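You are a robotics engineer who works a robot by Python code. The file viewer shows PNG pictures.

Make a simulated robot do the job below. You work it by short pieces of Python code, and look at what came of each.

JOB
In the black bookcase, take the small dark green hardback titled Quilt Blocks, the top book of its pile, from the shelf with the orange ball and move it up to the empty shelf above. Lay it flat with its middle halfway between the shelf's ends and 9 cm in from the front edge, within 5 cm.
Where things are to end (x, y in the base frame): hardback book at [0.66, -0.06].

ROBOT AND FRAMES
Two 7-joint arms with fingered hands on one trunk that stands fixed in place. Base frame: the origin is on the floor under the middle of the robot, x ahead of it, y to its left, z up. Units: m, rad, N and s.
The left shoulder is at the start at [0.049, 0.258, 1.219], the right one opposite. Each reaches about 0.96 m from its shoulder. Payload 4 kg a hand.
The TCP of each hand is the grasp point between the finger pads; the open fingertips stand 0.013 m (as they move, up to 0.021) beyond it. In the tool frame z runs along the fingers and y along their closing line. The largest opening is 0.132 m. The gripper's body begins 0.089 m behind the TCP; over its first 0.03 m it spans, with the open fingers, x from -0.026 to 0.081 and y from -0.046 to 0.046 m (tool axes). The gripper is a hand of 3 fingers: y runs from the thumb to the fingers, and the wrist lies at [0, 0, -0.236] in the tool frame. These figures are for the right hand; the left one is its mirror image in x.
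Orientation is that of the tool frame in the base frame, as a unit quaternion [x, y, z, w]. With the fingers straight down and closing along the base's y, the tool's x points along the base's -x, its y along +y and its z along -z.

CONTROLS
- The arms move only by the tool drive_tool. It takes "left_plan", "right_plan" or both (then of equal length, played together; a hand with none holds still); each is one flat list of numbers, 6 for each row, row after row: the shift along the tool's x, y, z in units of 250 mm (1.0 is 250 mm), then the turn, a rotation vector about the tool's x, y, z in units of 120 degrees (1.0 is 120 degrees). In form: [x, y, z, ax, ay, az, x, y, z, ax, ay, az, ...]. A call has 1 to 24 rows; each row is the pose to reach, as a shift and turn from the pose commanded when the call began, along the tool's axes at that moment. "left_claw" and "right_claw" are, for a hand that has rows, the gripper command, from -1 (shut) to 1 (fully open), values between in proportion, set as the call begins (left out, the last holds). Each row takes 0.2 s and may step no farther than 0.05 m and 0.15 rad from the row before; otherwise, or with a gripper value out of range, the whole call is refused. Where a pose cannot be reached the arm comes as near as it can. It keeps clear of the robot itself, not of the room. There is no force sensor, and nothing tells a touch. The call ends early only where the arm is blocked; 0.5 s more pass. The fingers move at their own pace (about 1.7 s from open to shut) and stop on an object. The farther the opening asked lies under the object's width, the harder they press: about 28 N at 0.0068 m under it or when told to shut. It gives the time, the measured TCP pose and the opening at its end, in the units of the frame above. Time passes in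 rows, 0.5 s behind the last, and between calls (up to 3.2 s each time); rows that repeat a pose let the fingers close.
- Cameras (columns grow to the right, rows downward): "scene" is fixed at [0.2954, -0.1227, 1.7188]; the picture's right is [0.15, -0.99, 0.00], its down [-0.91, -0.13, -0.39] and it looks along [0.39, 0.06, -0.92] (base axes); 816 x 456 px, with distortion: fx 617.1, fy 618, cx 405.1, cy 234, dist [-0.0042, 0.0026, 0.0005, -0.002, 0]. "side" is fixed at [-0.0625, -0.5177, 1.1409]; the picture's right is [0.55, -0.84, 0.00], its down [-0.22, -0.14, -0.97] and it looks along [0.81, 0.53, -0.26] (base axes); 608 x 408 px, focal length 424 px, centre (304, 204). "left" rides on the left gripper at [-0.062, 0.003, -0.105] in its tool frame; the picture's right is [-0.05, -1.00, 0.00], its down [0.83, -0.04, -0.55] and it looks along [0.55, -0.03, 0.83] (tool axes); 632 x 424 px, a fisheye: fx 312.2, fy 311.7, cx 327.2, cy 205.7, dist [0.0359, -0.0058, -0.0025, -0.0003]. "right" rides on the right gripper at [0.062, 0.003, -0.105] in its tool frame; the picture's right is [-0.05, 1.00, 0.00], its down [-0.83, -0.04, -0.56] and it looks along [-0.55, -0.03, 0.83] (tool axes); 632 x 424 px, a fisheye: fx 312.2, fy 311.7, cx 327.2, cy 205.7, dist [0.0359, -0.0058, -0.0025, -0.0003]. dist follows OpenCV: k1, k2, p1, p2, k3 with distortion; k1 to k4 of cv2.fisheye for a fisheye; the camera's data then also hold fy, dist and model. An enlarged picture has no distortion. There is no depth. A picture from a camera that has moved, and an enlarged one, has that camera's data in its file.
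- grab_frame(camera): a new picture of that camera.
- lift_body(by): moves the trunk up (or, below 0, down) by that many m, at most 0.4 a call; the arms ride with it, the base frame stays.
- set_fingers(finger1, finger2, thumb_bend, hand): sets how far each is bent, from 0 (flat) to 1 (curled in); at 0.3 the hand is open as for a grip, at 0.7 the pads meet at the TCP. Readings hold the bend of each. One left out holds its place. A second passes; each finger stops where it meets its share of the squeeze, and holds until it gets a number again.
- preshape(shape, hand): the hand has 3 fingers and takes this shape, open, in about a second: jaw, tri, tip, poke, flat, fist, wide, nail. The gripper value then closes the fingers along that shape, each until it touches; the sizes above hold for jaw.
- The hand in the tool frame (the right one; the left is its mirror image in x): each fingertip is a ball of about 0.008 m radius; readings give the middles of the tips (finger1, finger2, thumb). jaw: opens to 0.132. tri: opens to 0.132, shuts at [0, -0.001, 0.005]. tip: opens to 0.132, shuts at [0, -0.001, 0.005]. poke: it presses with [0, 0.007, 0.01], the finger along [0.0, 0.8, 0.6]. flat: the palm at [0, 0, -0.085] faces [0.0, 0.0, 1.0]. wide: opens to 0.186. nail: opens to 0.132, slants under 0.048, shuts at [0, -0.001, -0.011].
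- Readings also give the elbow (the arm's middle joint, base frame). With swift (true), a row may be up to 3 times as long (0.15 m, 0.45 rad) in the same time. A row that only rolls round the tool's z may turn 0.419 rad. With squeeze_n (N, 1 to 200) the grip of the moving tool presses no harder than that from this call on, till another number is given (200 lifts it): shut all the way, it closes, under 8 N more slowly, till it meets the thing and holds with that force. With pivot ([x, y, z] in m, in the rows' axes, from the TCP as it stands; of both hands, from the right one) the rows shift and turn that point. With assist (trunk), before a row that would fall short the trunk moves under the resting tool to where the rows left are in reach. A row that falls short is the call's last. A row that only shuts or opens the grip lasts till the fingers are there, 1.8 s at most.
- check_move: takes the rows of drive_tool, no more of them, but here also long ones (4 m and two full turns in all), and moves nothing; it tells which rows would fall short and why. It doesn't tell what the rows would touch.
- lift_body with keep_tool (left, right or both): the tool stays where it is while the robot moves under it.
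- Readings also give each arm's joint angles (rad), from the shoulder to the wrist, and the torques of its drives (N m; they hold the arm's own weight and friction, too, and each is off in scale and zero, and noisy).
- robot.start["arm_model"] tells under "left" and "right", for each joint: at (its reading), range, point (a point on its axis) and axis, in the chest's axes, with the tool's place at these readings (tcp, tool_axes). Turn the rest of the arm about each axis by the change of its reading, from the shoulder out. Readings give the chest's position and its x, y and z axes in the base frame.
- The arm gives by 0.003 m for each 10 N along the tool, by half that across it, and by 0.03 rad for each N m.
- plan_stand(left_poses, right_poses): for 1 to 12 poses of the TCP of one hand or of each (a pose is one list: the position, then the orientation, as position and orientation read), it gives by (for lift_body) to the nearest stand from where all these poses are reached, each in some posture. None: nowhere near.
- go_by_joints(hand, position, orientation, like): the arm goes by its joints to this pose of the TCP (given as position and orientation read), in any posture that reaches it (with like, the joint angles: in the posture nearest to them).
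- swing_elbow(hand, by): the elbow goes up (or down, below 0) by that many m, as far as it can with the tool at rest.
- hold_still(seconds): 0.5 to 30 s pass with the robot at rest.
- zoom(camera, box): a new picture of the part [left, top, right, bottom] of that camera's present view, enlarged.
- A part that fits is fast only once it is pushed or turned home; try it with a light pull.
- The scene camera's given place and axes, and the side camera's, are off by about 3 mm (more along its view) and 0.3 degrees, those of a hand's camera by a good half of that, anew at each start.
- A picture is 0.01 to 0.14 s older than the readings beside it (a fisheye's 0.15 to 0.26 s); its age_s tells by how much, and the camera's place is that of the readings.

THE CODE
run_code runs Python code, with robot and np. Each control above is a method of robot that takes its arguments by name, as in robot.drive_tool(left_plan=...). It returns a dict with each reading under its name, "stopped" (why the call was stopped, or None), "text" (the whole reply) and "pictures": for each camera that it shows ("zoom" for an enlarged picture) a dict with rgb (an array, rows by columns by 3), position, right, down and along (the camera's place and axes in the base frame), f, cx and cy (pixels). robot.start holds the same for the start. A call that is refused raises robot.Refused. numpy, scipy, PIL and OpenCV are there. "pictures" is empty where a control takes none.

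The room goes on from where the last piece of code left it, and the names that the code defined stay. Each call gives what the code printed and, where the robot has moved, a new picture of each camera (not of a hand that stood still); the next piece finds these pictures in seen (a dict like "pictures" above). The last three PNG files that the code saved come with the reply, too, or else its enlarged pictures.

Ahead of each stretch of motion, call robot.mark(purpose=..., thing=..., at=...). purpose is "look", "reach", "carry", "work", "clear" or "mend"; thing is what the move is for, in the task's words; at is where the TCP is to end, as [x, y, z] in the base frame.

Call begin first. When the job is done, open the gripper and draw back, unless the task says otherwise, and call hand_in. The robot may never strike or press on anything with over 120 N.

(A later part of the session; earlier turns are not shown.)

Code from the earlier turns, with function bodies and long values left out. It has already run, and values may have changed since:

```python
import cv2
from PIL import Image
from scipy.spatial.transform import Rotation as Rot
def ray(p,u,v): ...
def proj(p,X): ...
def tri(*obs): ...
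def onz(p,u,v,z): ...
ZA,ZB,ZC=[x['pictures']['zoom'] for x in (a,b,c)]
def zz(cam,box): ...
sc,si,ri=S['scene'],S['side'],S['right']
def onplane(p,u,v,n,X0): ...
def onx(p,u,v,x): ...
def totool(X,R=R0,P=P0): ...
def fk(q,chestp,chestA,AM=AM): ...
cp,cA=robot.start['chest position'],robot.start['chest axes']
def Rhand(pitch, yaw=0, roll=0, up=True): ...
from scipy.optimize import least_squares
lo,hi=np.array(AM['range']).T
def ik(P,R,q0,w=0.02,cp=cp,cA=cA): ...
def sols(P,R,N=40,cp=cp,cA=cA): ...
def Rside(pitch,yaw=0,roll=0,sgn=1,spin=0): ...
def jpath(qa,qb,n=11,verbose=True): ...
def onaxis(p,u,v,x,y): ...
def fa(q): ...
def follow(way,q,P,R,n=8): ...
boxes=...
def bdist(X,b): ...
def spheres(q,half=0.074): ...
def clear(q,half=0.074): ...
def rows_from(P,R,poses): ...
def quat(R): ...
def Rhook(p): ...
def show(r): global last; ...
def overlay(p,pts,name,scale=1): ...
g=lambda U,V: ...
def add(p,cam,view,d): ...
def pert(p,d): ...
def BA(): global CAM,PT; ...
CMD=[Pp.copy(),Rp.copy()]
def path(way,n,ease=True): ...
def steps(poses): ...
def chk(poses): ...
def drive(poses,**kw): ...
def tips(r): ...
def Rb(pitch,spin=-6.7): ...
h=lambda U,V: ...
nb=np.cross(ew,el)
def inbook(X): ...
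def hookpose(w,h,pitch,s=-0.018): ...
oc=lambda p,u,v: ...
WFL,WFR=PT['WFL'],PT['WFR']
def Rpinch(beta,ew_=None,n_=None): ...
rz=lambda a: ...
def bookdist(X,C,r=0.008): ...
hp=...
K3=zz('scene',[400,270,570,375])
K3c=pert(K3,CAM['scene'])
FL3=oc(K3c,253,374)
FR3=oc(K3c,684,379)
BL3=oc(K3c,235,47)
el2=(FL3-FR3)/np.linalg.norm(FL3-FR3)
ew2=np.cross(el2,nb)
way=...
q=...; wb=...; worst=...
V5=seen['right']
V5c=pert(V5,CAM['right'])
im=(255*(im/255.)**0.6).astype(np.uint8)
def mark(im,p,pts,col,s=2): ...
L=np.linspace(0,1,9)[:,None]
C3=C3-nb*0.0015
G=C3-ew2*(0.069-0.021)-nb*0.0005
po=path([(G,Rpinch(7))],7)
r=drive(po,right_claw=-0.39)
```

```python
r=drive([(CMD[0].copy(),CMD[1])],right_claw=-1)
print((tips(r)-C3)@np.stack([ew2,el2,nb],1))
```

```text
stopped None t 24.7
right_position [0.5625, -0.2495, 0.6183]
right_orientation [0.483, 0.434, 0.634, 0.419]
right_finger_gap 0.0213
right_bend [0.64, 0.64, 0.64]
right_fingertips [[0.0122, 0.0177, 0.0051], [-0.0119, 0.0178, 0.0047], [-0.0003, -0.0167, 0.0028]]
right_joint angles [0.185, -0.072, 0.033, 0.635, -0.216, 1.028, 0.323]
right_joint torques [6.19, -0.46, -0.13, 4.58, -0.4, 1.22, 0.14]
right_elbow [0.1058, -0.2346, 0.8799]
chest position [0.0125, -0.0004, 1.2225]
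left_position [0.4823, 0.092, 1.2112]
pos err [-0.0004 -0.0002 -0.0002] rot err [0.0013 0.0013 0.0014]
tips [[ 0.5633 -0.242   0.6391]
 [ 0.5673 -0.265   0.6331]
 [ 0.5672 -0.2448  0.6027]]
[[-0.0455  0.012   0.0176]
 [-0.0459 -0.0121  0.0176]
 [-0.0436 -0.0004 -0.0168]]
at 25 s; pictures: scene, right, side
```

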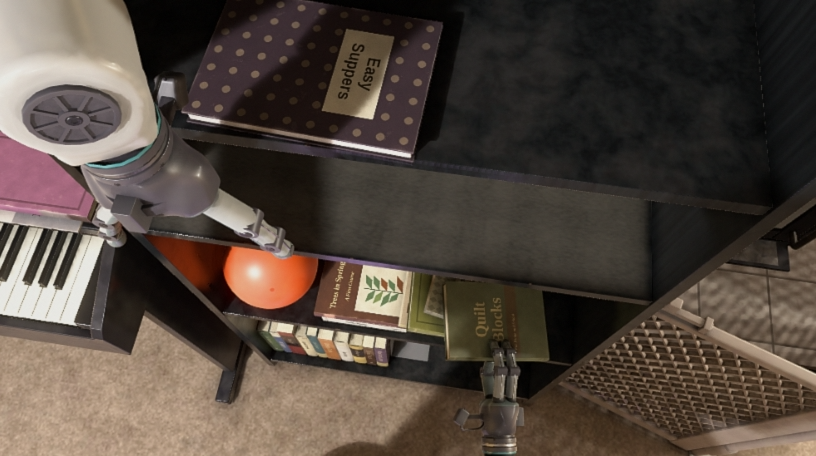

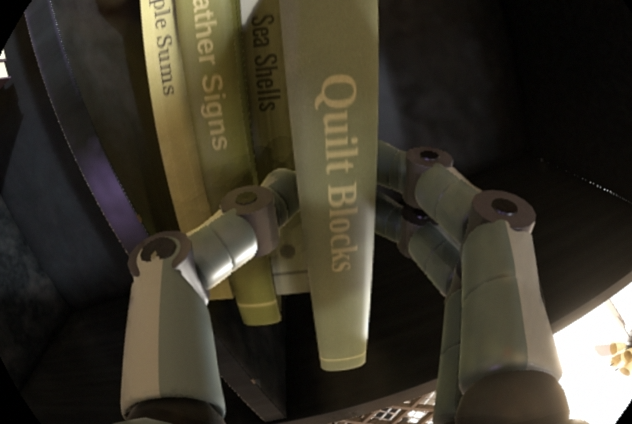

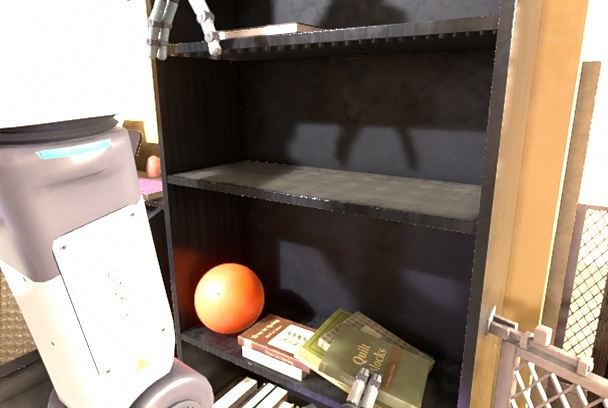

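```python
V6=seen['right']
Rg=CMD[1].copy();Pg=np.array(last['right_position'])
Rgm=Rot.from_quat(last['right_orientation']).as_matrix()
Bk=np.stack([ew2,el2,nb],1)
book_in_tool=(Rgm.T@(C3-Pg),Rgm.T@Bk)
robot.mark(purpose='carry',thing='the Quilt Blocks hardback',at=[0.55,-0.06,0.965])
po=path([(CMD[0]+np.array([-0.004,0.0,0.03]),CMD[1])],5)
r=drive(po)
K5=zz('side',[320,290,460,408])
```

```text
stopped None t 25.9
right_position [0.5587, -0.2483, 0.6497]
right_orientation [0.484, 0.434, 0.633, 0.419]
right_finger_gap 0.0213
right_bend [0.64, 0.64, 0.64]
right_fingertips [[0.0122, 0.0177, 0.0051], [-0.0119, 0.0178, 0.0047], [-0.0003, -0.0167, 0.0028]]
right_joint angles [0.063, -0.089, 0.047, 0.892, -0.269, 0.899, 0.368]
right_joint torques [7.74, -0.22, -0.57, 7.3, -0.41, 2.91, 0.15]
right_elbow [0.0641, -0.2286, 0.8767]
chest position [0.0126, -0.0006, 1.2225]
left_position [0.4824, 0.0919, 1.2113]
pos err [-0.0002  0.001   0.0012] rot err [ 0.0012  0.0035 -0.0003]
tips [[ 0.5595 -0.2408  0.6704]
 [ 0.5635 -0.2638  0.6645]
 [ 0.5633 -0.2437  0.6341]]
at 26 s; pictures: scene, right, side, 049_zoom.png
```

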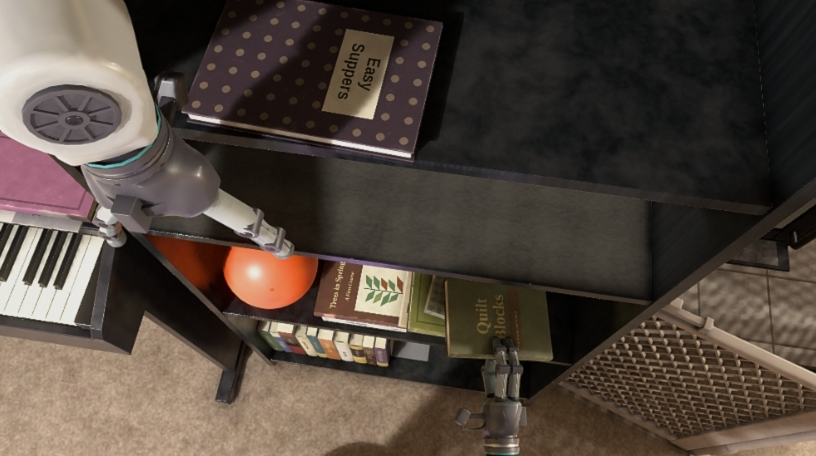

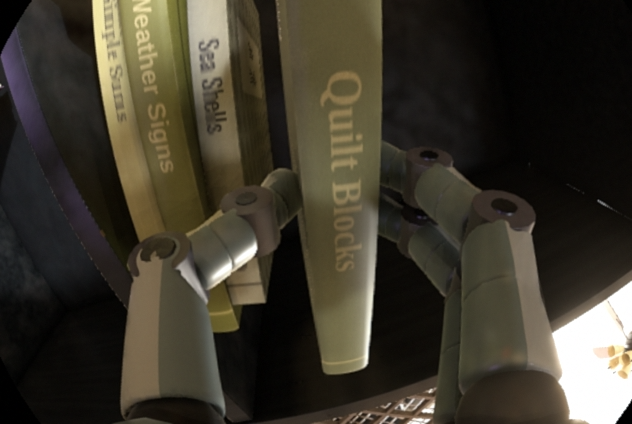

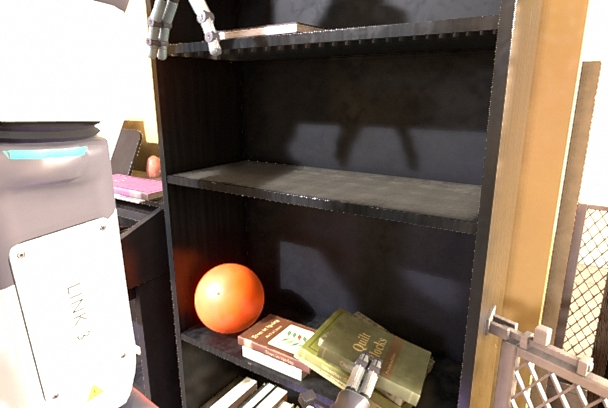

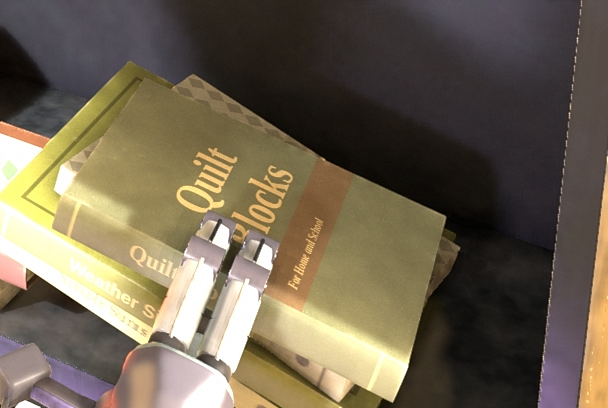

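```python
V7=seen['right']
def bookcorners(P,R,bt=None,half=(.0685,.0945,.0122)):
    c,A=book_in_tool if bt is None else bt
    S_=np.array([[-1,1,1],[-1,-1,1],[1,1,1],[1,-1,1],[-1,1,-1],[-1,-1,-1],[1,1,-1],[1,-1,-1]])*half
    return P+(R@(c[:,None]+A@S_.T)).T
def meas(r): return np.array(r['right_position']),Rot.from_quat(r['right_orientation']).as_matrix()
K5c=pert(K5,CAM['side'])
def fitbook(obs,P,R):
    c0,A0=book_in_tool
    def mk(x):
        D=Rot.from_rotvec(x[3:]).as_matrix();piv=np.array([0,0,.004])
        return (piv+D@(c0-piv)+x[:3],D@A0)
    def res(x):
        X=bookcorners(P,R,mk(x));out=[]
        for p,i,u,v in obs: out+=list((proj(p,X[i])[0]-[u,v])/p['f']*np.linalg.norm(X[i]-p['position'])/0.001)
        return np.r_[out,x[:3]/[.002,.0007,.002],x[3:]/[.3,.05,.02]]
    s=least_squares(res,np.zeros(6));print('fit',s.x[:3],np.degrees(s.x[3:]),s.fun.round(1));return mk(s.x)
bt=fitbook([(K5c,0,62,196),(K5c,1,409,364),(K5c,2,141,79),(K5c,3,446,216)],*meas(last))
print(bookcorners(*meas(last),bt))
overlay(K5c,bookcorners(*meas(last),bt),'o7.png')
```

```text
fit [-0.0023  0.0002 -0.0005] [ 2.9133 -1.0026 -0.1749] [ 0.2  0.1 -0.5  0.1  1.1  0.4 -1.2 -0.5 -1.2  0.2 -0.2  0.2 -0.3 -0.2]
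[[ 0.5243 -0.1667  0.6856]
 [ 0.5547 -0.3473  0.6388]
 [ 0.6593 -0.1433  0.6833]
 [ 0.6897 -0.3239  0.6366]
 [ 0.5229 -0.1608  0.6619]
 [ 0.5533 -0.3414  0.6152]
 [ 0.6579 -0.1375  0.6597]
 [ 0.6883 -0.318   0.6129]]
at 26 s; pictures: o7.png
```

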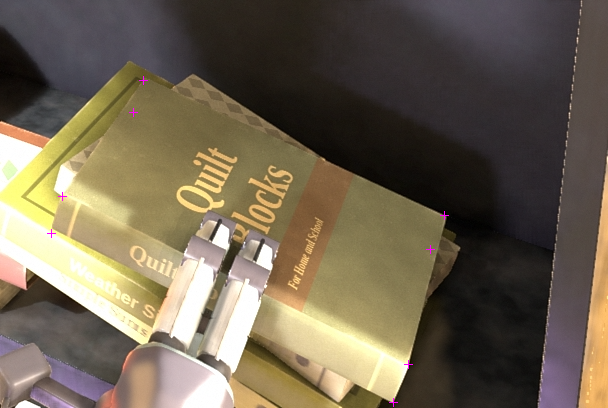

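```python
book_in_tool=bt
def toolfor(Cb,Bdes,bt=None):
    c,A=book_in_tool if bt is None else bt
    R=Bdes@A.T;return (np.array(Cb)-R@c,R)
Bdes=lambda yaw,roll=0,pitch=0:(Rot.from_euler('x',roll,degrees=True)*Rot.from_euler('z',yaw,degrees=True)*Rot.from_euler('y',pitch,degrees=True)).as_matrix()
sic=pert(si,CAM['side']);ZAc=pert(ZA,CAM['side']);ZBc=pert(ZB,CAM['side']);scc=pert(sc,CAM['scene'])
print('shelf ends',onx(ZAc,59,154,.5725),onx(ZBc,393,298,.5725),onz(scc,648,299,.953))
way=[toolfor([.545,-.24,.685],Bdes(10,9,-1)),
     toolfor([.475,-.22,.78],Bdes(9,2,-2)),
     toolfor([.465,-.185,.92],Bdes(7,0,-2)),
     toolfor([.49,-.14,.998],Bdes(5,0,-2)),
     toolfor([.60,-.064,.99],Bdes(0,0,0))]
po=path(way,24)
q=np.array(last['right_joint angles'])
gs=np.array([[a,b,c] for a in (0,.5,1) for b in np.linspace(0,1,5) for c in (0,1)])
for P_,R_ in po:
    q,e,er,pts=ik(P_,R_,q)
    X=bookcorners(P_,R_);Xs=X[5]+gs@np.array([X[7]-X[5],X[4]-X[5],X[1]-X[5]])
    print(P_.round(3),q.round(2),round(e,4),pts[3].round(2),fa(q).round(2),'book clear',min((round(float(bdist(Xs,b).min()),3),k) for k,b in boxes.items()))
chk(po)
```

```text
shelf ends [0.5725 0.2774 0.9539] [ 0.5725 -0.4062  0.9513] [ 0.5736 -0.4003  0.953 ]
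[ 0.552 -0.249  0.651] [ 0.06 -0.09  0.05  0.89 -0.27  0.91  0.36] 0.0 [ 0.06 -0.23  0.88] [ 0.31 -0.22  0.6 ] book clear (0.058, 'rwall')
[ 0.54  -0.249  0.656] [ 0.02 -0.09  0.05  0.93 -0.28  0.92  0.35] 0.0 [ 0.05 -0.23  0.88] [ 0.3  -0.22  0.61] book clear (0.063, 'rwall')
[ 0.523 -0.248  0.665] [-0.04 -0.1   0.05  1.   -0.3   0.94  0.33] 0.0 [ 0.03 -0.23  0.88] [ 0.29 -0.22  0.61] book clear (0.068, 'rwall')
[ 0.502 -0.246  0.678] [-0.11 -0.11  0.06  1.1  -0.32  0.93  0.32] 0.0 [ 0.   -0.22  0.88] [ 0.27 -0.22  0.62] book clear (0.07, 'rwall')
[ 0.481 -0.244  0.697] [-0.21 -0.13  0.06  1.23 -0.36  0.9   0.32] 0.0 [-0.03 -0.22  0.89] [ 0.24 -0.22  0.63] book clear (0.075, 'rwall')
[ 0.459 -0.239  0.72 ] [-0.3  -0.15  0.06  1.37 -0.4   0.86  0.31] 0.0 [-0.06 -0.21  0.9 ] [ 0.22 -0.21  0.66] book clear (0.088, 'rwall')
[ 0.44  -0.233  0.744] [-0.39 -0.18  0.05  1.5  -0.44  0.83  0.3 ] 0.0 [-0.09 -0.2   0.91] [ 0.21 -0.21  0.68] book clear (0.093, 'rwall')
[ 0.429 -0.227  0.77 ] [-0.46 -0.2   0.04  1.61 -0.48  0.79  0.31] 0.0 [-0.11 -0.19  0.92] [ 0.19 -0.2   0.7 ] book clear (0.099, 'rwall')
[ 0.425 -0.221  0.797] [-0.52 -0.21  0.02  1.72 -0.51  0.74  0.32] 0.0 [-0.12 -0.19  0.93] [ 0.19 -0.2   0.73] book clear (0.106, 'rwall')
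[ 0.422 -0.215  0.826] [-0.57 -0.23 -0.01  1.82 -0.54  0.68  0.33] 0.0 [-0.14 -0.18  0.94] [ 0.19 -0.19  0.76] book clear (0.094, 'mid')
[ 0.419 -0.208  0.855] [-0.62 -0.25 -0.04  1.92 -0.58  0.63  0.34] 0.0 [-0.15 -0.17  0.95] [ 0.19 -0.18  0.79] book clear (0.066, 'mid')
[ 0.418 -0.2    0.885] [-0.66 -0.27 -0.08  2.01 -0.62  0.57  0.35] 0.0 [-0.16 -0.17  0.96] [ 0.18 -0.17  0.81] book clear (0.041, 'mid')
[ 0.417 -0.19   0.913] [-0.7  -0.28 -0.13  2.09 -0.66  0.51  0.35] 0.0 [-0.17 -0.16  0.97] [ 0.18 -0.16  0.84] book clear (0.028, 'mid')
[ 0.42  -0.179  0.942] [-0.72 -0.3  -0.19  2.17 -0.7   0.45  0.35] 0.0 [-0.17 -0.15  0.98] [ 0.19 -0.15  0.87] book clear (0.025, 'mid')
[ 0.427 -0.164  0.974] [-0.73 -0.32 -0.26  2.23 -0.76  0.37  0.35] 0.0 [-0.17 -0.14  0.98] [ 0.19 -0.13  0.9 ] book clear (0.022, 'mid')
[ 0.438 -0.148  0.994] [-0.71 -0.36 -0.32  2.25 -0.8   0.31  0.33] 0.0 [-0.16 -0.13  0.98] [ 0.21 -0.11  0.92] book clear (0.034, 'mid')
[ 0.451 -0.132  0.995] [-0.68 -0.4  -0.36  2.22 -0.8   0.28  0.27] 0.0 [-0.15 -0.12  0.98] [ 0.22 -0.09  0.93] book clear (0.034, 'mid')
[ 0.469 -0.116  0.995] [-0.62 -0.4  -0.42  2.2  -0.6   0.2   0.03] 0.0 [-0.14 -0.11  0.97] [ 0.23 -0.07  0.95] book clear (0.033, 'mid')
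[ 0.489 -0.101  0.994] [-0.56 -0.4  -0.48  2.22 -0.21  0.1  -0.39] 0.0001 [-0.12 -0.11  0.96] [ 0.25 -0.06  0.97] book clear (0.032, 'mid')
[ 0.508 -0.088  0.993] [-0.5  -0.4  -0.46  2.27  0.47  0.01 -1.06] 0.0026 [-0.11 -0.11  0.95] [ 0.26 -0.07  1.  ] book clear (0.03, 'mid')
[ 0.524 -0.078  0.992] [-0.45 -0.4  -0.43  2.25  0.83  0.01 -1.39] 0.0064 [-0.09 -0.11  0.94] [ 0.28 -0.08  1.  ] book clear (0.027, 'mid')
[ 0.538 -0.07   0.991] [-0.4  -0.4  -0.36  2.23  1.41  0.   -1.94] 0.0077 [-0.08 -0.12  0.94] [ 0.29 -0.09  0.99] book clear (0.026, 'mid')
[ 0.547 -0.065  0.99 ] [-0.22 -0.08 -0.4   2.23  1.99  0.32 -2.28] 0.0 [-0.04 -0.22  0.89] [ 0.31 -0.11  1.  ] book clear (0.024, 'mid')
[ 0.552 -0.062  0.989] [-0.21 -0.09 -0.41  2.22  1.99  0.32 -2.28] 0.0 [-0.03 -0.21  0.89] [ 0.31 -0.11  1.  ] book clear (0.024, 'mid')
steps (np.float64(0.0356), np.float64(0.036))
right hand would fall short: row 16, 17, 18, 19, 20, 21, 22, 23, 24 (row 16: the arm would meet the robot's body; short by 0.01 m and 0.0 rad; another posture of the arm reaches the last pose; with assist the robot looks for a place from which the rows are in reach)
right fingertips at the last pose, as now bent (base frame): [[0.554, -0.05, 1.008], [0.554, -0.074, 1.008], [0.558, -0.062, 0.973]]
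at 26 s; pictures: scene, side
```

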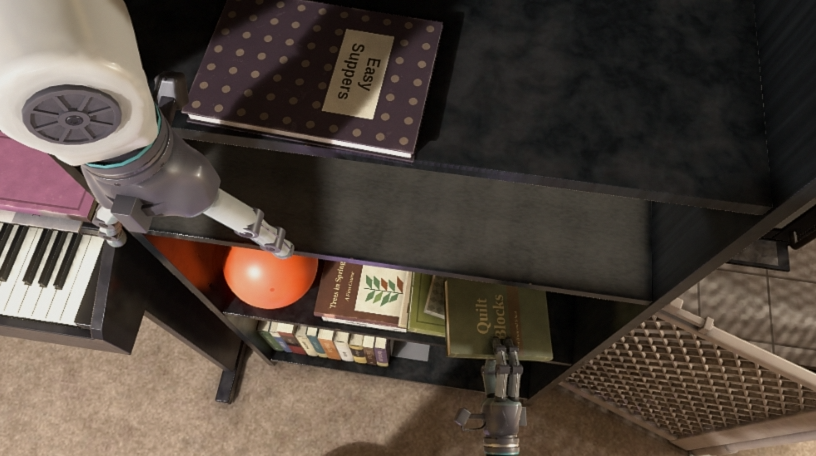

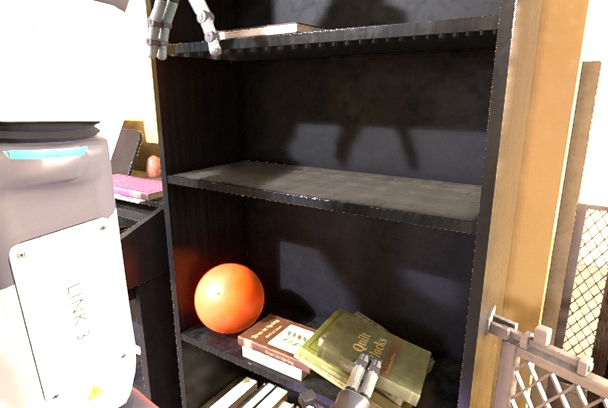

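```python
def sim(po,verbose=False):
    q=np.array(last['right_joint angles'])
    for P_,R_ in po:
        q,e,er,pts=ik(P_,R_,q)
        if verbose: print(P_.round(3),q.round(2),round(e,4),pts[3].round(2),fa(q).round(2))
    return q.round(2),pts[3].round(2),round(e,4)
for yr,yf,yy in [(10,0,-.22),(20,0,-.2),(20,10,-.2),(25,15,-.2),(25,20,-.17),(0,0,-.24),(-10,0,-.24)]:
    way=[toolfor([.545,-.24,.685],Bdes(10,9,-1)),
     toolfor([.47,-.23,.78],Bdes((10+yr)/2,2,-2)),
     toolfor([.455,yy-.01,.92],Bdes(yr,0,-2)),
     toolfor([.49,yy+.02,.998],Bdes(yr,0,-2)),
     toolfor([.60,-.064,.99],Bdes(yf,0,0))]
    po=path(way,24)
    print(yr,yf,yy,sim(po),steps(po));print(robot.check_move(right_plan=rows_from(*CMD,po))['text'].split('\n')[0])
```

```text
10 0 -0.22 (array([-0.15,  0.  , -0.46,  2.22,  1.95,  0.43, -2.18]), array([-0.01, -0.24,  0.88]), np.float64(0.0)) (np.float64(0.0386), np.float64(0.037))
right hand would fall short: row 18, 19, 20, 21, 22, 23, 24 (row 18: the arm would meet the robot's body; short by 0.02 m and 0.017 rad; another posture of the arm reaches the last pose; with assist the robot looks for a place from which the rows are in reach)
20 0 -0.2 (array([-0.12,  0.06, -0.5 ,  2.22,  1.94,  0.49, -2.14]), array([-0.  , -0.26,  0.88]), np.float64(0.0)) (np.float64(0.0377), np.float64(0.061))
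right hand would fall short: row 19, 20, 21, 22, 23, 24 (row 19: the arm would meet the robot's body; short by 0.014 m and 0.035 rad; another posture of the arm reaches the last pose; with assist the robot looks for a place from which the rows are in reach)
20 10 -0.2 (array([-0.3 , -0.37, -0.34,  1.96, -0.91,  0.11,  0.45]), array([-0.05, -0.12,  0.92]), np.float64(0.0)) (np.float64(0.0369), np.float64(0.043))
right hand would fall short: row 20, 21, 22, 23, 24 (row 20: the arm would meet the robot's body; short by 0.004 m and 0.0 rad; another posture of the arm reaches the last pose; with assist the robot looks for a place from which the rows are in reach)
25 15 -0.2 (array([-0.24, -0.19, -0.35,  1.98, -0.89,  0.06,  0.61]), array([-0.04, -0.18,  0.9 ]), np.float64(0.0)) (np.float64(0.0368), np.float64(0.051))
right hand would fall short: row 23, 24 (row 23: the arm would meet the robot's body; short by 0.007 m and 0.017 rad; another posture of the arm reaches the last pose; with assist the robot looks for a place from which the rows are in reach)
25 20 -0.17 (array([-0.19, -0.02, -0.38,  1.99, -0.83,  0.04,  0.71]), array([-0.02, -0.24,  0.89]), np.float64(0.0)) (np.float64(0.036), np.float64(0.051))
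every row is in reach
0 0 -0.24 (array([-0.21, -0.1 , -0.4 ,  2.22,  1.99,  0.32, -2.29]), array([-0.03, -0.21,  0.89]), np.float64(0.0)) (np.float64(0.039), np.float64(0.045))
right hand would fall short: row 16, 17, 18, 19, 20, 21, 22, 23, 24 (row 16: the arm would meet the robot's body; short by 0.022 m and 0.0 rad; another posture of the arm reaches the last pose; with assist the robot looks for a place from which the rows are in reach)
-10 0 -0.24 (array([-0.21, -0.1 , -0.4 ,  2.22,  1.99,  0.31, -2.29]), array([-0.03, -0.21,  0.89]), np.float64(0.0)) (np.float64(0.0388), np.float64(0.065))
right hand would fall short: row 15, 16, 17, 18, 19, 20, 21, 22, 23, 24 (row 15: the arm would meet the robot's body; short by 0.026 m and 0.0 rad; another posture of the arm reaches the last pose; with assist the robot looks for a place from which the rows are in reach)
at 26 s; pictures: scene, side
```

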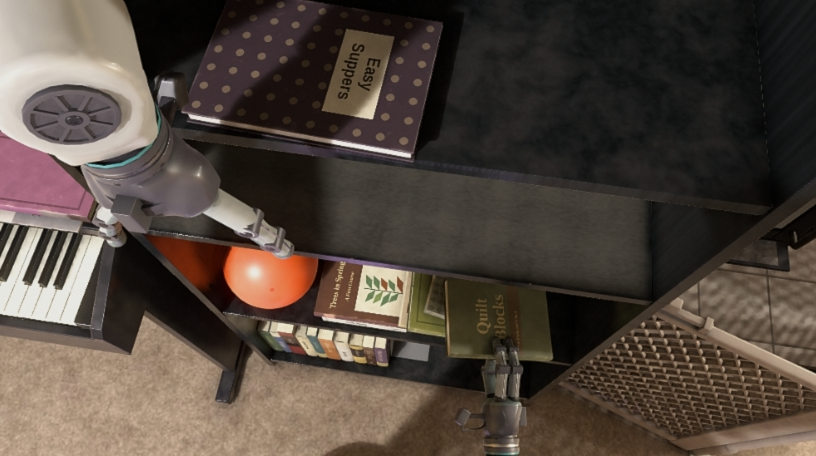

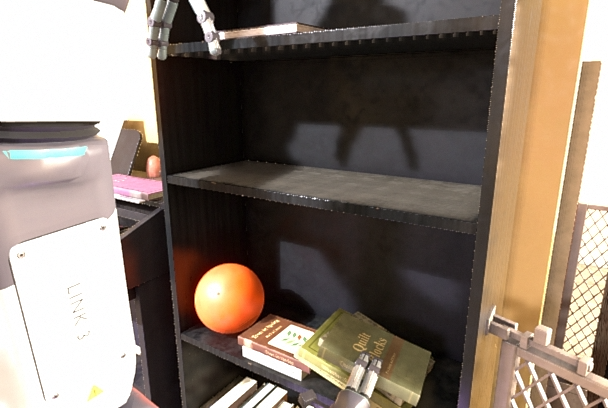

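```python
def mkway(y1,y2,y3,yf,yy,xr=.455):
    return [toolfor([.54,-.235,.685],Bdes(y1,9,-1)),
     toolfor([.47,-.22,.77],Bdes(y2,2,-2)),
     toolfor([xr,yy-.01,.92],Bdes(y3,0,-2)),
     toolfor([.49,yy+.02,.998],Bdes(y3,0,-2)),
     toolfor([.60,-.064,.99],Bdes(yf,0,0))]
for a_ in [(20,35,30,0,-.19),(20,35,30,10,-.19),(25,45,35,0,-.19),(25,45,35,10,-.19),(15,25,40,0,-.19),(15,25,40,10,-.19),(20,35,35,5,-.12),(25,50,45,5,-.12)]:
    po=path(mkway(*a_),24)
    print(a_,sim(po),steps(po));print(robot.check_move(right_plan=rows_from(*CMD,po))['text'].split('\n')[0][:150])
def ik_elbow(P,R,q0,ey):
    def res(q):
        t,T,pts=fk(q,cp,cA)
        return np.r_[(t-P)*10,Rot.from_matrix(T@R.T).as_rotvec()*3,(pts[3][1]-ey),0.002*(q-q0)]
    s=least_squares(res,q0,bounds=(lo,hi));t,T,pts=fk(s.x,cp,cA);return s.x.round(2),pts[3].round(2),fa(s.x).round(2),round(np.linalg.norm(t-P),4)
Pf,Rf=toolfor([.60,-.064,.966],Bdes(0))
for ey in (-.24,-.3,-.36):
    print(ik_elbow(Pf,Rf,np.array([-.2,0,-.5,2,-1.3,-.4,.8]),ey),ik_elbow(Pf,Rf,np.array([-.2,0,-.5,2.2,1.9,.4,-2.2]),ey))
```

```text
(20, 35, 30, 0, -0.19) (array([-0.19, -0.07, -0.42,  2.22,  1.97,  0.35, -2.25]), array([-0.03, -0.22,  0.89]), np.float64(0.0)) (np.float64(0.0373), np.float64(0.107))
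every row is in reach
(20, 35, 30, 10, -0.19) (array([-0.3 , -0.39, -0.32,  1.95, -0.99,  0.13,  0.53]), array([-0.05, -0.12,  0.92]), np.float64(0.0)) (np.float64(0.0363), np.float64(0.106))
every row is in reach
(25, 45, 35, 0, -0.19) (array([-0.18, -0.05, -0.43,  2.22,  1.96,  0.37, -2.23]), array([-0.02, -0.23,  0.89]), np.float64(0.0)) (np.float64(0.0397), np.float64(0.142))
every row is in reach
(25, 45, 35, 10, -0.19) (array([-0.3 , -0.4 , -0.31,  1.95, -1.03,  0.14,  0.56]), array([-0.05, -0.12,  0.92]), np.float64(0.0)) (np.float64(0.0367), np.float64(0.136))
every row is in reach
(15, 25, 40, 0, -0.19) (array([-0.18, -0.05, -0.43,  2.22,  1.96,  0.37, -2.23]), array([-0.02, -0.23,  0.89]), np.float64(0.0)) (np.float64(0.0384), np.float64(0.115))
every row is in reach
(15, 25, 40, 10, -0.19) (array([-0.3 , -0.4 , -0.31,  1.95, -1.02,  0.14,  0.55]), array([-0.05, -0.12,  0.92]), np.float64(0.0)) (np.float64(0.0367), np.float64(0.093))
every row is in reach
(20, 35, 35, 5, -0.12) (array([-0.33, -0.4 , -0.42,  2.09,  0.01, -0.01, -0.55]), array([-0.06, -0.11,  0.93]), np.float64(0.0055)) (np.float64(0.0378), np.float64(0.108))
every row is in reach
(25, 50, 45, 5, -0.12) (array([-0.33, -0.4 , -0.42,  2.09,  0.01, -0.01, -0.54]), array([-0.06, -0.11,  0.93]), np.float64(0.0055)) (np.float64(0.0442), np.float64(0.161))
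every row is in reach
(array([-0.14, -0.02, -0.43,  1.83, -2.05, -0.42,  1.89]), array([-0.01, -0.24,  0.88]), array([ 0.33, -0.09,  0.86]), np.float64(0.0)) (array([-0.17, -0.01, -0.47,  2.17,  1.81,  0.4 , -2.05]), array([-0.02, -0.24,  0.89]), array([ 0.31, -0.1 ,  0.98]), np.float64(0.0))
(array([-0.01,  0.18, -0.62,  1.81, -1.75, -0.64,  1.75]), array([ 0.03, -0.3 ,  0.88]), array([ 0.33, -0.08,  0.86]), np.float64(0.0)) (array([-0.05,  0.17, -0.59,  2.17,  1.84,  0.61, -1.96]), array([ 0.02, -0.3 ,  0.88]), array([ 0.31, -0.09,  0.98]), np.float64(0.0))
(array([ 0.18,  0.37, -0.87,  1.81, -1.51, -0.89,  1.73]), array([ 0.09, -0.36,  0.9 ]), array([ 0.33, -0.08,  0.86]), np.float64(0.0)) (array([ 0.12,  0.37, -0.76,  2.17,  1.91,  0.85, -1.86]), array([ 0.07, -0.36,  0.89]), array([ 0.31, -0.08,  0.99]), np.float64(0.0))
at 26 s; pictures: scene, side
```

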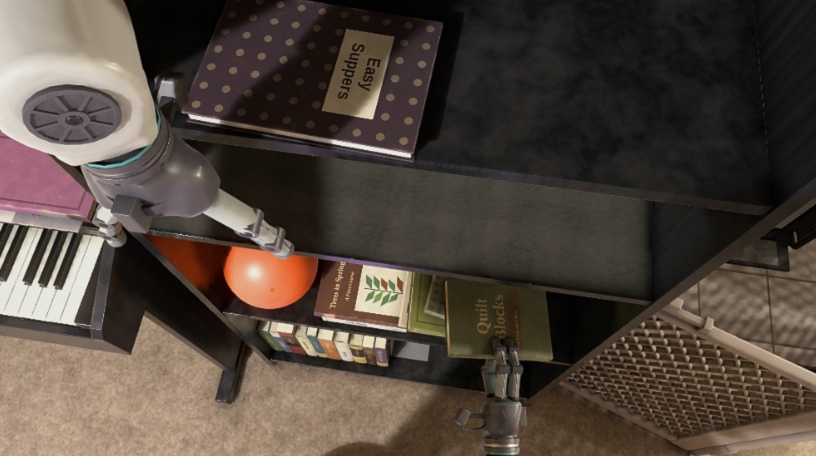

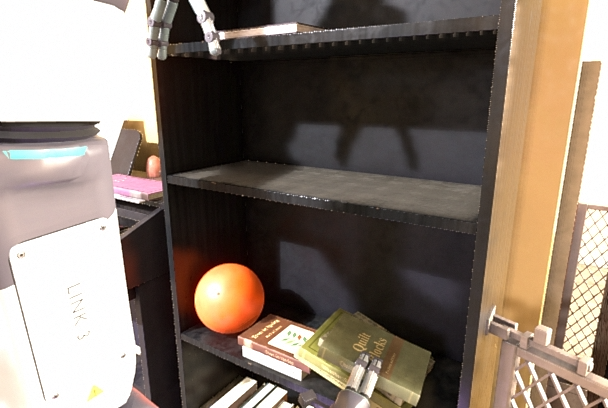

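```python
def mkway2(y1,y2,y3,y4,yf,yy,xr):
    return [toolfor([.535,-.235,.69],Bdes(y1,9,-1)),
     toolfor([.46,-.215,.78],Bdes(y2,2,-2)),
     toolfor([xr,yy-.005,.93],Bdes(y3,0,-2)),
     toolfor([.475,yy+.025,1.003],Bdes(y4,0,-2)),
     toolfor([.597,-.064,.993],Bdes(yf,0,0))]
def bookclear(po):
    out=[]
    for P_,R_ in po:
        X=bookcorners(P_,R_);Xs=X[5]+gs@np.array([X[7]-X[5],X[4]-X[5],X[1]-X[5]])
        out.append(min(round(float(bdist(Xs,b).min()),3) for k,b in boxes.items()))
    return out
gs=np.array([[a,b,c] for a in np.linspace(0,1,8) for b in np.linspace(0,1,8) for c in (0,1)])
I3=np.eye(3)
Rpush=lambda pit,yaw=0:Rpinch(-pit,Bdes(yaw)[:,0],I3[2])
tail=[toolfor([.597,-.064,.965],Bdes(0)),(np.array([.505,-.064,.965]),Rpush(0)),(np.array([.51,-.064,.935]),Rpush(12)),(np.array([.575,-.064,.935]),Rpush(12)),(np.array([.47,-.1,.95]),Rpush(12,10))]
for a_ in [(18,30,30,28,0,-.19,.44),(20,33,32,30,0,-.19,.44),(20,35,35,32,0,-.19,.435),(20,35,35,32,0,-.17,.435)]:
    po=path(mkway2(*a_),24)
    print(a_,steps(po),min(bookclear(po)));print(robot.check_move(right_plan=rows_from(*CMD,po))['text'].split('\n')[0][:150])
    print(robot.check_move(right_plan=rows_from(*CMD,po[1:14:2]+po[14:]+tail))['text'].split('\n')[0][:190])
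```

```text
(18, 30, 30, 28, 0, -0.19, 0.44) (np.float64(0.0368), np.float64(0.085)) 0.017
right hand would fall short: row 20, 21, 22, 23, 24 (row 20: the arm would meet the robot's body; short by 0.022 m and 0.07 rad; another posture of th
right hand would fall short: row 13, 14, 15, 16, 17, 18, 19, 20, 21, 22 (row 13: the arm would meet the robot's body; short by 0.023 m and 0.07 rad; another posture of the arm reaches the la
(20, 33, 32, 30, 0, -0.19, 0.44) (np.float64(0.037), np.float64(0.091)) 0.016
right hand would fall short: row 20, 21, 22, 23, 24 (row 20: the arm would meet the robot's body; short by 0.018 m and 0.07 rad; another posture of th
right hand would fall short: row 13, 14, 15, 16, 17, 18, 19, 20, 21, 22 (row 13: the arm would meet the robot's body; short by 0.018 m and 0.052 rad; another posture of the arm reaches the l
(20, 35, 35, 32, 0, -0.19, 0.435) (np.float64(0.0369), np.float64(0.103)) 0.017
right hand would fall short: row 20, 21, 22, 23, 24 (row 20: the arm would meet the robot's body; short by 0.015 m and 0.052 rad; another posture of t
right hand would fall short: row 13, 14, 15, 16, 17, 18, 19, 20, 21, 22 (row 13: the arm would meet the robot's body; short by 0.014 m and 0.052 rad; another posture of the arm reaches the l
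(20, 35, 35, 32, 0, -0.17, 0.435) (np.float64(0.0362), np.float64(0.103)) 0.018
right hand would fall short: row 20, 21, 22, 23, 24 (row 20: the arm would meet the robot's body; short by 0.016 m and 0.07 rad; another posture of th
right hand would fall short: row 13, 14, 15, 16, 17, 18, 19, 20, 21, 22 (row 13: the arm would meet the robot's body; short by 0.016 m and 0.07 rad; another posture of the arm reaches the la
at 26 s; pictures: scene, side
```

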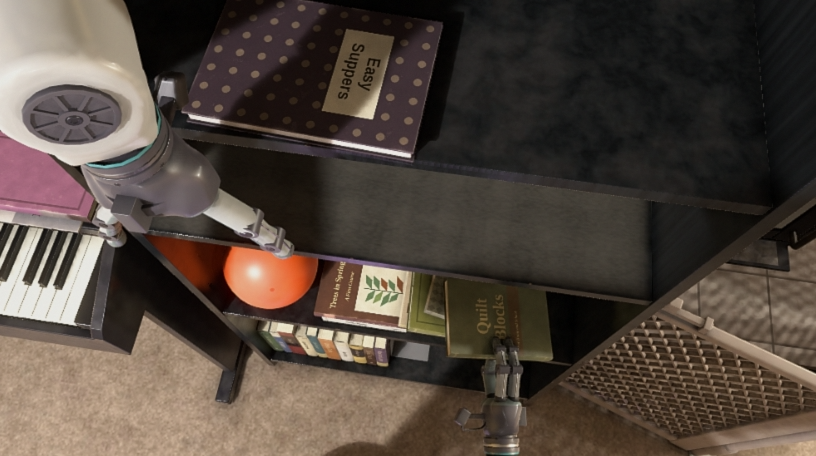

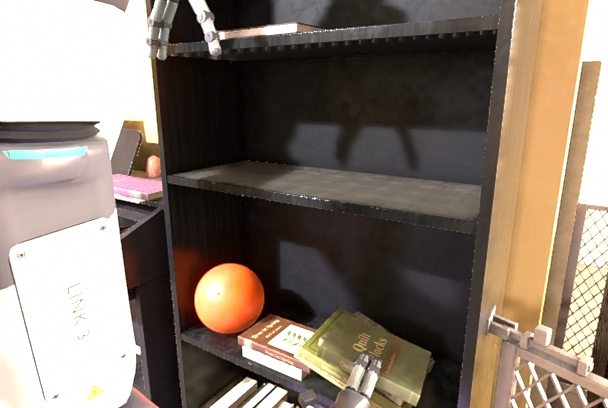

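```python
cp,cA=last['chest position'],last['chest axes']
def simq(po,q):
    for P_,R_ in po: q,e,er,pts=ik(P_,R_,q,cp=cp,cA=cA)
    return q,pts
qn=np.array(last['right_joint angles'])
O1=toolfor([.46,-.22,.72],Bdes(10,3,-2))
qa,_=simq(path([O1],8),qn);print('qa',qa.round(2))
for yaw,yb in ((10,-.17),(20,-.15)):
  O2=toolfor([.46,yb,1.005],Bdes(yaw,0,-2))
  for ey in (-.36,-.44):
    for seed in ([-.5,.3,-.3,2.1,-1.3,-.4,1.2],[-.5,.3,-.3,2.3,1.5,.4,-1.5]):
        qb,eb,fb,e=ik_elbow(*O2,np.array(seed),ey)
        rows=[]
        for s in np.linspace(0,1,21):
            t,T,pts=fk(qa+(qb-qa)*s,cp,cA);B=T@book_in_tool[1]
            rows.append((np.degrees(np.arcsin(B[2,0])),np.degrees(np.arcsin(B[2,1])),bookcorners(t,T)[:,0].max(),bookclear([(t,T)])[0]))
        rows=np.array(rows)
        sv=[CMD[0].copy(),CMD[1].copy()];CMD[0],CMD[1]=O2
        qe,pe=simq(path([toolfor([.597,-.064,.993],Bdes(0))]+tail[:1],12),qb);CMD[0],CMD[1]=sv
        print(yaw,ey,qb,eb,e,'pitch',rows[:,0].min().round(),rows[:,0].max().round(),'roll',np.abs(rows[:,1]).max().round(),'maxx',rows[:,2].max().round(3),'clr',rows[:,3].min(),'| end',qe.round(2),pe[3].round(2))
```

```text
qa [-0.41 -0.17  0.05  1.41 -0.42  0.92  0.26]
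10 -0.36 [-0.69  0.31  0.    2.41 -2.77 -0.2   2.98] [-0.16 -0.36  0.97] 0.0 pitch -30.0 3.0 roll 6.0 maxx 0.574 clr 0.013 | end [-0.27 -0.24 -0.22  1.95 -2.86 -0.16  2.55] [-0.05 -0.17  0.9 ]
10 -0.36 [-0.75  0.06 -0.35  2.51  0.24  0.13 -0.48] [-0.19 -0.27  0.98] 0.0012 pitch 2.0 4.0 roll 3.0 maxx 0.558 clr 0.017 | end [-0.26 -0.17 -0.38  2.18  1.82  0.22 -2.16] [-0.05 -0.19  0.9 ]
10 -0.44 [-0.6   0.59 -0.21  2.31 -2.07 -0.47  2.33] [-0.12 -0.44  0.98] 0.0 pitch -27.0 3.0 roll 5.0 maxx 0.589 clr 0.005 | end [-0.18 -0.07 -0.38  1.85 -2.18 -0.35  1.98] [-0.02 -0.22  0.89]
10 -0.44 [-0.75  0.08 -0.35  2.51  0.27  0.14 -0.5 ] [-0.19 -0.27  0.98] 0.0023 pitch 2.0 4.0 roll 3.0 maxx 0.558 clr 0.018 | end [-0.26 -0.17 -0.38  2.18  1.82  0.22 -2.16] [-0.05 -0.19  0.9 ]
20 -0.36 [-0.63  0.56 -0.01  2.37 -2.61 -0.24  3.  ] [-0.12 -0.44  0.99] 0.0008 pitch -29.0 3.0 roll 6.0 maxx 0.585 clr 0.0 | end [-0.27 -0.24 -0.22  1.95 -2.86 -0.16  2.55] [-0.05 -0.17  0.9 ]
20 -0.36 [-0.7   0.28 -0.31  2.51  0.29  0.12 -0.34] [-0.17 -0.34  0.97] 0.0002 pitch 2.0 4.0 roll 4.0 maxx 0.573 clr 0.001 | end [-0.2  -0.04 -0.45  2.18  1.8   0.37 -2.06] [-0.03 -0.23  0.89]
20 -0.44 [-0.63  0.57 -0.01  2.37 -2.6  -0.24  3.  ] [-0.12 -0.44  0.99] 0.0 pitch -29.0 3.0 roll 6.0 maxx 0.585 clr 0.0 | end [-0.27 -0.24 -0.22  1.95 -2.86 -0.16  2.55] [-0.05 -0.17  0.9 ]
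20 -0.44 [-0.69  0.29 -0.31  2.51  0.32  0.12 -0.36] [-0.17 -0.35  0.97] 0.0013 pitch 2.0 4.0 roll 4.0 maxx 0.575 clr 0.0 | end [-0.2  -0.04 -0.45  2.18  1.8   0.37 -2.06] [-0.03 -0.23  0.89]
at 26 s; pictures: none, as the robot has not moved
```

```python
def mkway3(y1,y2,y3,y4,y5,yf,yy,xr,y5p):
    return [toolfor([.535,-.235,.69],Bdes(y1,9,-1)),
     toolfor([.46,-.225,.78],Bdes(y2,2,-2)),
     toolfor([xr,yy-.005,.93],Bdes(y3,0,-2)),
     toolfor([.475,yy+.015,1.005],Bdes(y4,0,-2)),
     toolfor([.58,y5p,1.0],Bdes(y5,0,-1)),
     toolfor([.597,-.064,.993],Bdes(yf,0,0))]
for a_ in [(12,15,15,15,15,0,-.22,.45,-.15),(15,22,22,22,22,0,-.2,.445,-.11),(15,22,22,22,22,8,-.2,.445,-.11),(18,30,30,28,25,0,-.19,.44,-.1),(18,30,30,28,25,8,-.19,.44,-.1),(10,10,10,10,5,0,-.24,.45,-.2)]:
    po=path(mkway3(*a_),24)
    tl=[toolfor([.597,-.064,.965],Bdes(a_[5]))]+tail[1:]
    print(a_,steps(po),min(bookclear(po)));print(robot.check_move(right_plan=rows_from(*CMD,po))['text'].split('\n')[0][:150])
    print(robot.check_move(right_plan=rows_from(*CMD,po[1:14:2]+po[14:]+tl))['text'].split('\n')[0][:190])
```

```text
(12, 15, 15, 15, 15, 0, -0.22, 0.45, -0.15) (np.float64(0.0409), np.float64(0.064)) 0.027
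right hand would fall short: row 20, 21, 22, 23, 24 (row 20: the arm would meet the robot's body; short by 0.011 m and 0.035 rad; another posture of t
right hand would fall short: row 13, 14, 15, 16, 17, 18, 19, 20, 21, 22 (row 13: the arm would meet the robot's body; short by 0.012 m and 0.035 rad; another posture of the arm reaches the l
(15, 22, 22, 22, 22, 0, -0.2, 0.445, -0.11) (np.float64(0.0433), np.float64(0.087)) 0.024
right hand would fall short: row 20, 21, 22, 23, 24 (row 20: the arm would meet the robot's body; short by 0.004 m and 0.035 rad; another posture of t
right hand would fall short: row 13, 14, 15, 16, 17, 18, 19, 20, 21, 22 (row 13: the arm would meet the robot's body; short by 0.005 m and 0.035 rad; another posture of the arm reaches the l
(15, 22, 22, 22, 22, 8, -0.2, 0.445, -0.11) (np.float64(0.0401), np.float64(0.07)) 0.025
right hand would fall short: row 22, 23, 24 (row 22: the arm would meet the robot's body; short by 0.011 m and 0.052 rad; another posture of the arm r
right hand would fall short: row 15, 16, 17, 18, 19, 20, 21, 22 (row 15: the arm would meet the robot's body; short by 0.01 m and 0.052 rad; another posture of the arm reaches the last pose;
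(18, 30, 30, 28, 25, 0, -0.19, 0.44, -0.1) (np.float64(0.0444), np.float64(0.094)) 0.022
right hand would fall short: row 20, 21, 22, 23, 24 (row 20: the arm would meet the robot's body; short by 0.005 m and 0.035 rad; another posture of t
right hand would fall short: row 13, 14, 15, 16, 17, 18, 19, 20, 21 (row 13: the arm would meet the robot's body; short by 0.005 m and 0.035 rad; another posture of the arm reaches the last 
(18, 30, 30, 28, 25, 8, -0.19, 0.44, -0.1) (np.float64(0.0409), np.float64(0.091)) 0.019
right hand would fall short: row 22, 23, 24 (row 22: the arm would meet the robot's body; short by 0.009 m and 0.07 rad; another posture of the arm re
right hand would fall short: row 15, 16, 17, 18, 19, 20, 21, 22 (row 15: the arm would meet the robot's body; short by 0.009 m and 0.07 rad; another posture of the arm reaches the last pose;
(10, 10, 10, 10, 5, 0, -0.24, 0.45, -0.2) (np.float64(0.0452), np.float64(0.043)) 0.027
right hand would fall short: row 18, 19, 20, 21, 22, 23, 24 (row 18: the arm would meet the robot's body; short by 0.019 m and 0.017 rad; another post
right hand would fall short: row 11, 12, 13, 14, 15, 16, 17, 18, 19, 20, 21, 22 (row 11: the arm would meet the robot's body; short by 0.017 m and 0.017 rad; another posture of the arm reach
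at 26 s; pictures: scene, side
```

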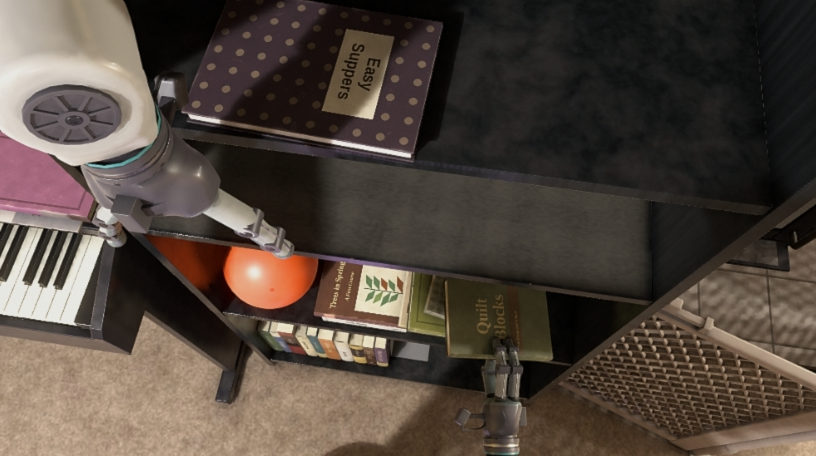

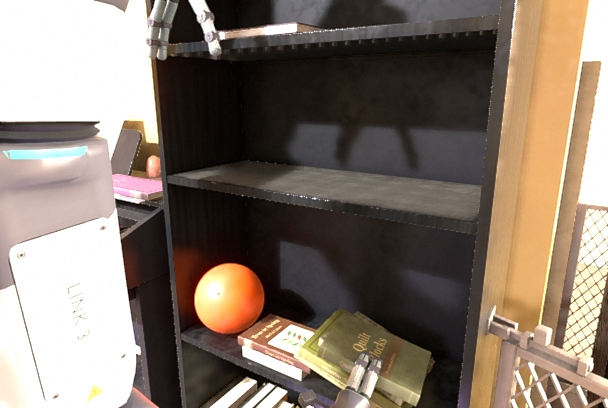

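```python
def evalj(qa,qb,verbose=False):
    rows=[]
    for s in np.linspace(0,1,21):
        t,T,pts=fk(qa+(qb-qa)*s,cp,cA);B=T@book_in_tool[1]
        rows.append((np.degrees(np.arcsin(B[2,0])),np.degrees(np.arcsin(B[2,1])),np.degrees(np.arctan2(B[1,0],B[0,0])),bookclear([(t,T)])[0],*t,*pts[3]))
    rows=np.array(rows)
    if verbose: print(rows[::2].round(3))
    return 'pitch %.0f..%.0f roll %.0f yaw %.0f..%.0f clr %.3f z %.3f..%.3f'%(rows[:,0].min(),rows[:,0].max(),np.abs(rows[:,1]).max(),rows[:,2].min(),rows[:,2].max(),rows[:,3].min(),rows[:,6].min(),rows[:,6].max())
def riseway(yaw,yy,xe,ze):
    return [toolfor([.535,-.237,.69],Bdes(10+(yaw-10)*.3,9,-1)),toolfor([.465,-.228,.78],Bdes(10+(yaw-10)*.7,2,-2)),toolfor([.452,yy-.005,.93],Bdes(yaw,0,-2)),toolfor([xe,yy,ze],Bdes(yaw,0,-2))]
for yaw,yy,xe,ze in [(12,-.21,.49,1.03),(15,-.2,.53,1.02)]:
    po=path(riseway(yaw,yy,xe,ze),20);qa,pa=simq(po,qn)
    print('rise',qa.round(2),pa[3].round(2),min(bookclear(po)),robot.check_move(right_plan=rows_from(*CMD,po))['text'].split('\n')[0][:120])
    O2=toolfor([.597,-.064,1.01],Bdes(0))
    for ey in (-.29,-.33):
        for seed in ([-.2,0,-.5,2,-1.6,-.4,1.5],[-.2,0,-.5,2.2,1.9,.4,-2.2]):
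            qb,eb,fb,e=ik_elbow(*O2,np.array(seed),ey)
            sv=[CMD[0].copy(),CMD[1].copy()];CMD[0],CMD[1]=O2
            qs=qb;T_=[]
            for w_ in tail:
                qs,ps=simq(path([w_],5),qs);CMD[0],CMD[1]=w_;T_.append(round(float(ps[3][1]),2))
            CMD[0],CMD[1]=sv
            print('  ',qb,eb,evalj(qa,qb),'tail elbow y',T_,qs.round(2))
```

```text
rise [-0.62  0.04 -0.14  2.37 -0.71  0.17  0.66] [-0.16 -0.27  0.95] 0.027 every row is in reach
   [-0.01  0.15 -0.63  1.91 -1.61 -0.63  1.55] [ 0.03 -0.29  0.88] pitch -8..2 roll 2 yaw -0..12 clr 0.000 z 0.981..1.027 tail elbow y [-0.31, -0.28, -0.26, -0.24, -0.34] [-0.3   0.29 -0.64  2.27 -0.94 -0.65  0.91]
   [-0.06  0.14 -0.54  2.26  2.02  0.6  -2.16] [ 0.02 -0.29  0.88] pitch -0..22 roll 7 yaw -5..13 clr 0.040 z 1.006..1.063 tail elbow y [-0.28, -0.3, -0.3, -0.29, -0.4] [-0.2   0.48 -0.4   2.5   2.72  0.79 -2.46]
   [ 0.1   0.28 -0.76  1.91 -1.49 -0.78  1.56] [ 0.06 -0.33  0.89] pitch -9..2 roll 4 yaw 0..13 clr 0.000 z 0.984..1.027 tail elbow y [-0.34, -0.33, -0.31, -0.29, -0.39] [-0.19  0.46 -0.73  2.27 -0.96 -0.77  1.1 ]
   [ 0.04  0.27 -0.64  2.26  2.02  0.75 -2.07] [ 0.05 -0.33  0.89] pitch -0..27 roll 10 yaw -5..14 clr 0.038 z 1.005..1.088 tail elbow y [-0.33, -0.34, -0.34, -0.33, -0.43] [-0.12  0.59 -0.48  2.51  2.68  0.87 -2.33]
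rise [-0.46  0.12 -0.15  2.27 -0.68  0.14  0.72] [-0.11 -0.29  0.92] 0.014 every row is in reach
   [-0.01  0.15 -0.63  1.91 -1.61 -0.63  1.55] [ 0.03 -0.29  0.88] pitch -8..2 roll 1 yaw -0..15 clr 0.000 z 0.978..1.017 tail elbow y [-0.31, -0.28, -0.26, -0.24, -0.34] [-0.3   0.29 -0.64  2.27 -0.94 -0.65  0.91]
   [-0.06  0.14 -0.54  2.26  2.02  0.6  -2.16] [ 0.02 -0.29  0.88] pitch -0..23 roll 6 yaw -4..16 clr 0.040 z 1.006..1.060 tail elbow y [-0.28, -0.3, -0.3, -0.29, -0.4] [-0.2   0.48 -0.4   2.5   2.72  0.79 -2.46]
   [ 0.1   0.28 -0.76  1.91 -1.49 -0.78  1.56] [ 0.06 -0.33  0.89] pitch -9..2 roll 2 yaw 0..15 clr 0.000 z 0.981..1.017 tail elbow y [-0.34, -0.33, -0.31, -0.29, -0.39] [-0.19  0.46 -0.73  2.27 -0.96 -0.77  1.1 ]
   [ 0.04  0.27 -0.64  2.26  2.02  0.75 -2.07] [ 0.05 -0.33  0.89] pitch -0..28 roll 8 yaw -3..18 clr 0.038 z 1.005..1.086 tail elbow y [-0.33, -0.34, -0.34, -0.33, -0.43] [-0.12  0.59 -0.48  2.51  2.68  0.87 -2.33]
at 26 s; pictures: scene, side
```

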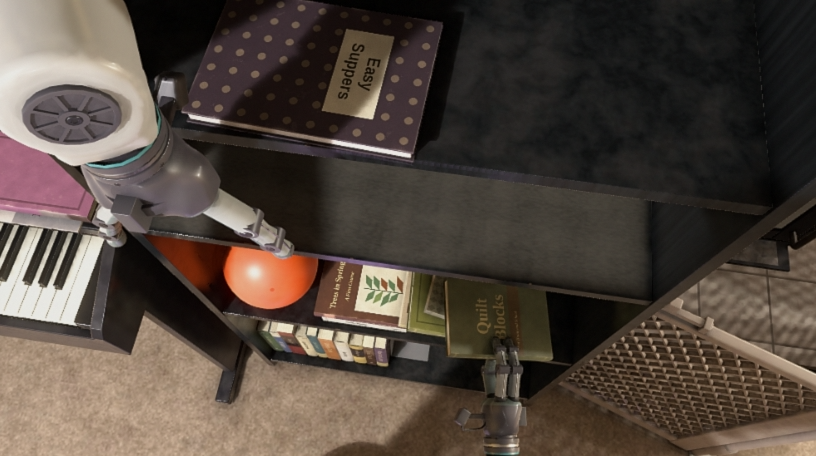

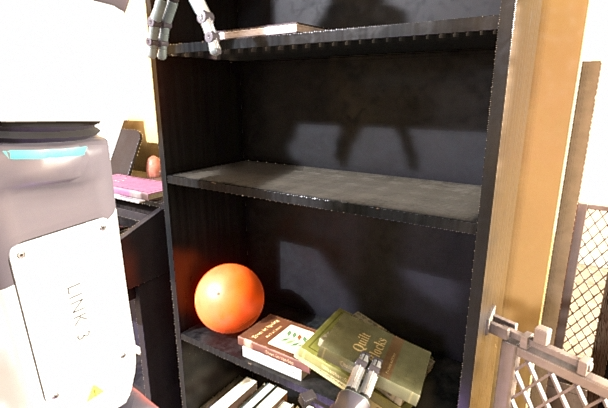

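```python
po=path(riseway(12,-.205,.485,1.055),21)
qa,pa=simq(po,qn)
O2=toolfor([.597,-.064,1.035],Bdes(0))
qb,eb,fb,e=ik_elbow(*O2,np.array([-.2,0,-.5,2,-1.6,-.4,1.5]),-.32)
print(qa,qb,evalj(qa,qb));print(bookclear(po),steps(po))
t_=robot.check_move(right_plan=rows_from(*CMD,po))['text'];print(t_)
if t_.startswith('every'):
    robot.mark(purpose='carry',thing='the Quilt Blocks hardback',at=[0.551,-0.064,0.965])
    r=drive(po)
```

```text
[-0.6285  0.0702 -0.1695  2.4427 -0.7249  0.102   0.6738] [ 0.1   0.25 -0.75  1.96 -1.43 -0.77  1.45] pitch -7..2 roll 3 yaw 0..13 clr 0.026 z 1.011..1.052
[0.059, 0.061, 0.066, 0.072, 0.078, 0.084, 0.09, 0.096, 0.099, 0.103, 0.077, 0.052, 0.035, 0.034, 0.03, 0.035, 0.051, 0.066, 0.078, 0.087, 0.091] (np.float64(0.0306), np.float64(0.036))
every row is in reach
right fingertips at the last pose, as now bent (base frame): [[0.436, -0.201, 1.071], [0.442, -0.225, 1.071], [0.444, -0.212, 1.036]]
stopped None t 30.6
right_position [0.441, -0.2129, 1.0513]
right_orientation [0.393, 0.494, 0.607, 0.483]
right_finger_gap 0.0218
right_bend [0.64, 0.64, 0.64]
right_fingertips [[0.0122, 0.0177, 0.0051], [-0.0119, 0.0178, 0.0047], [-0.0003, -0.0167, 0.0028]]
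right_joint angles [-0.634, 0.072, -0.176, 2.452, -0.689, 0.096, 0.632]
right_joint torques [0.7, 0.38, 0.57, 10.35, -0.65, 2.39, 0.13]
right_elbow [-0.1592, -0.2748, 0.9512]
chest position [0.0115, 0.0001, 1.2228]
left_position [0.4824, 0.0918, 1.2112]
pos err [ 0.0033 -0.     -0.0011] rot err [-0.0019  0.0016 -0.0016]
tips [[ 0.4396 -0.2007  1.0697]
 [ 0.4446 -0.2243  1.0697]
 [ 0.447  -0.2118  1.0355]]
at 31 s; pictures: scene, right, side
```

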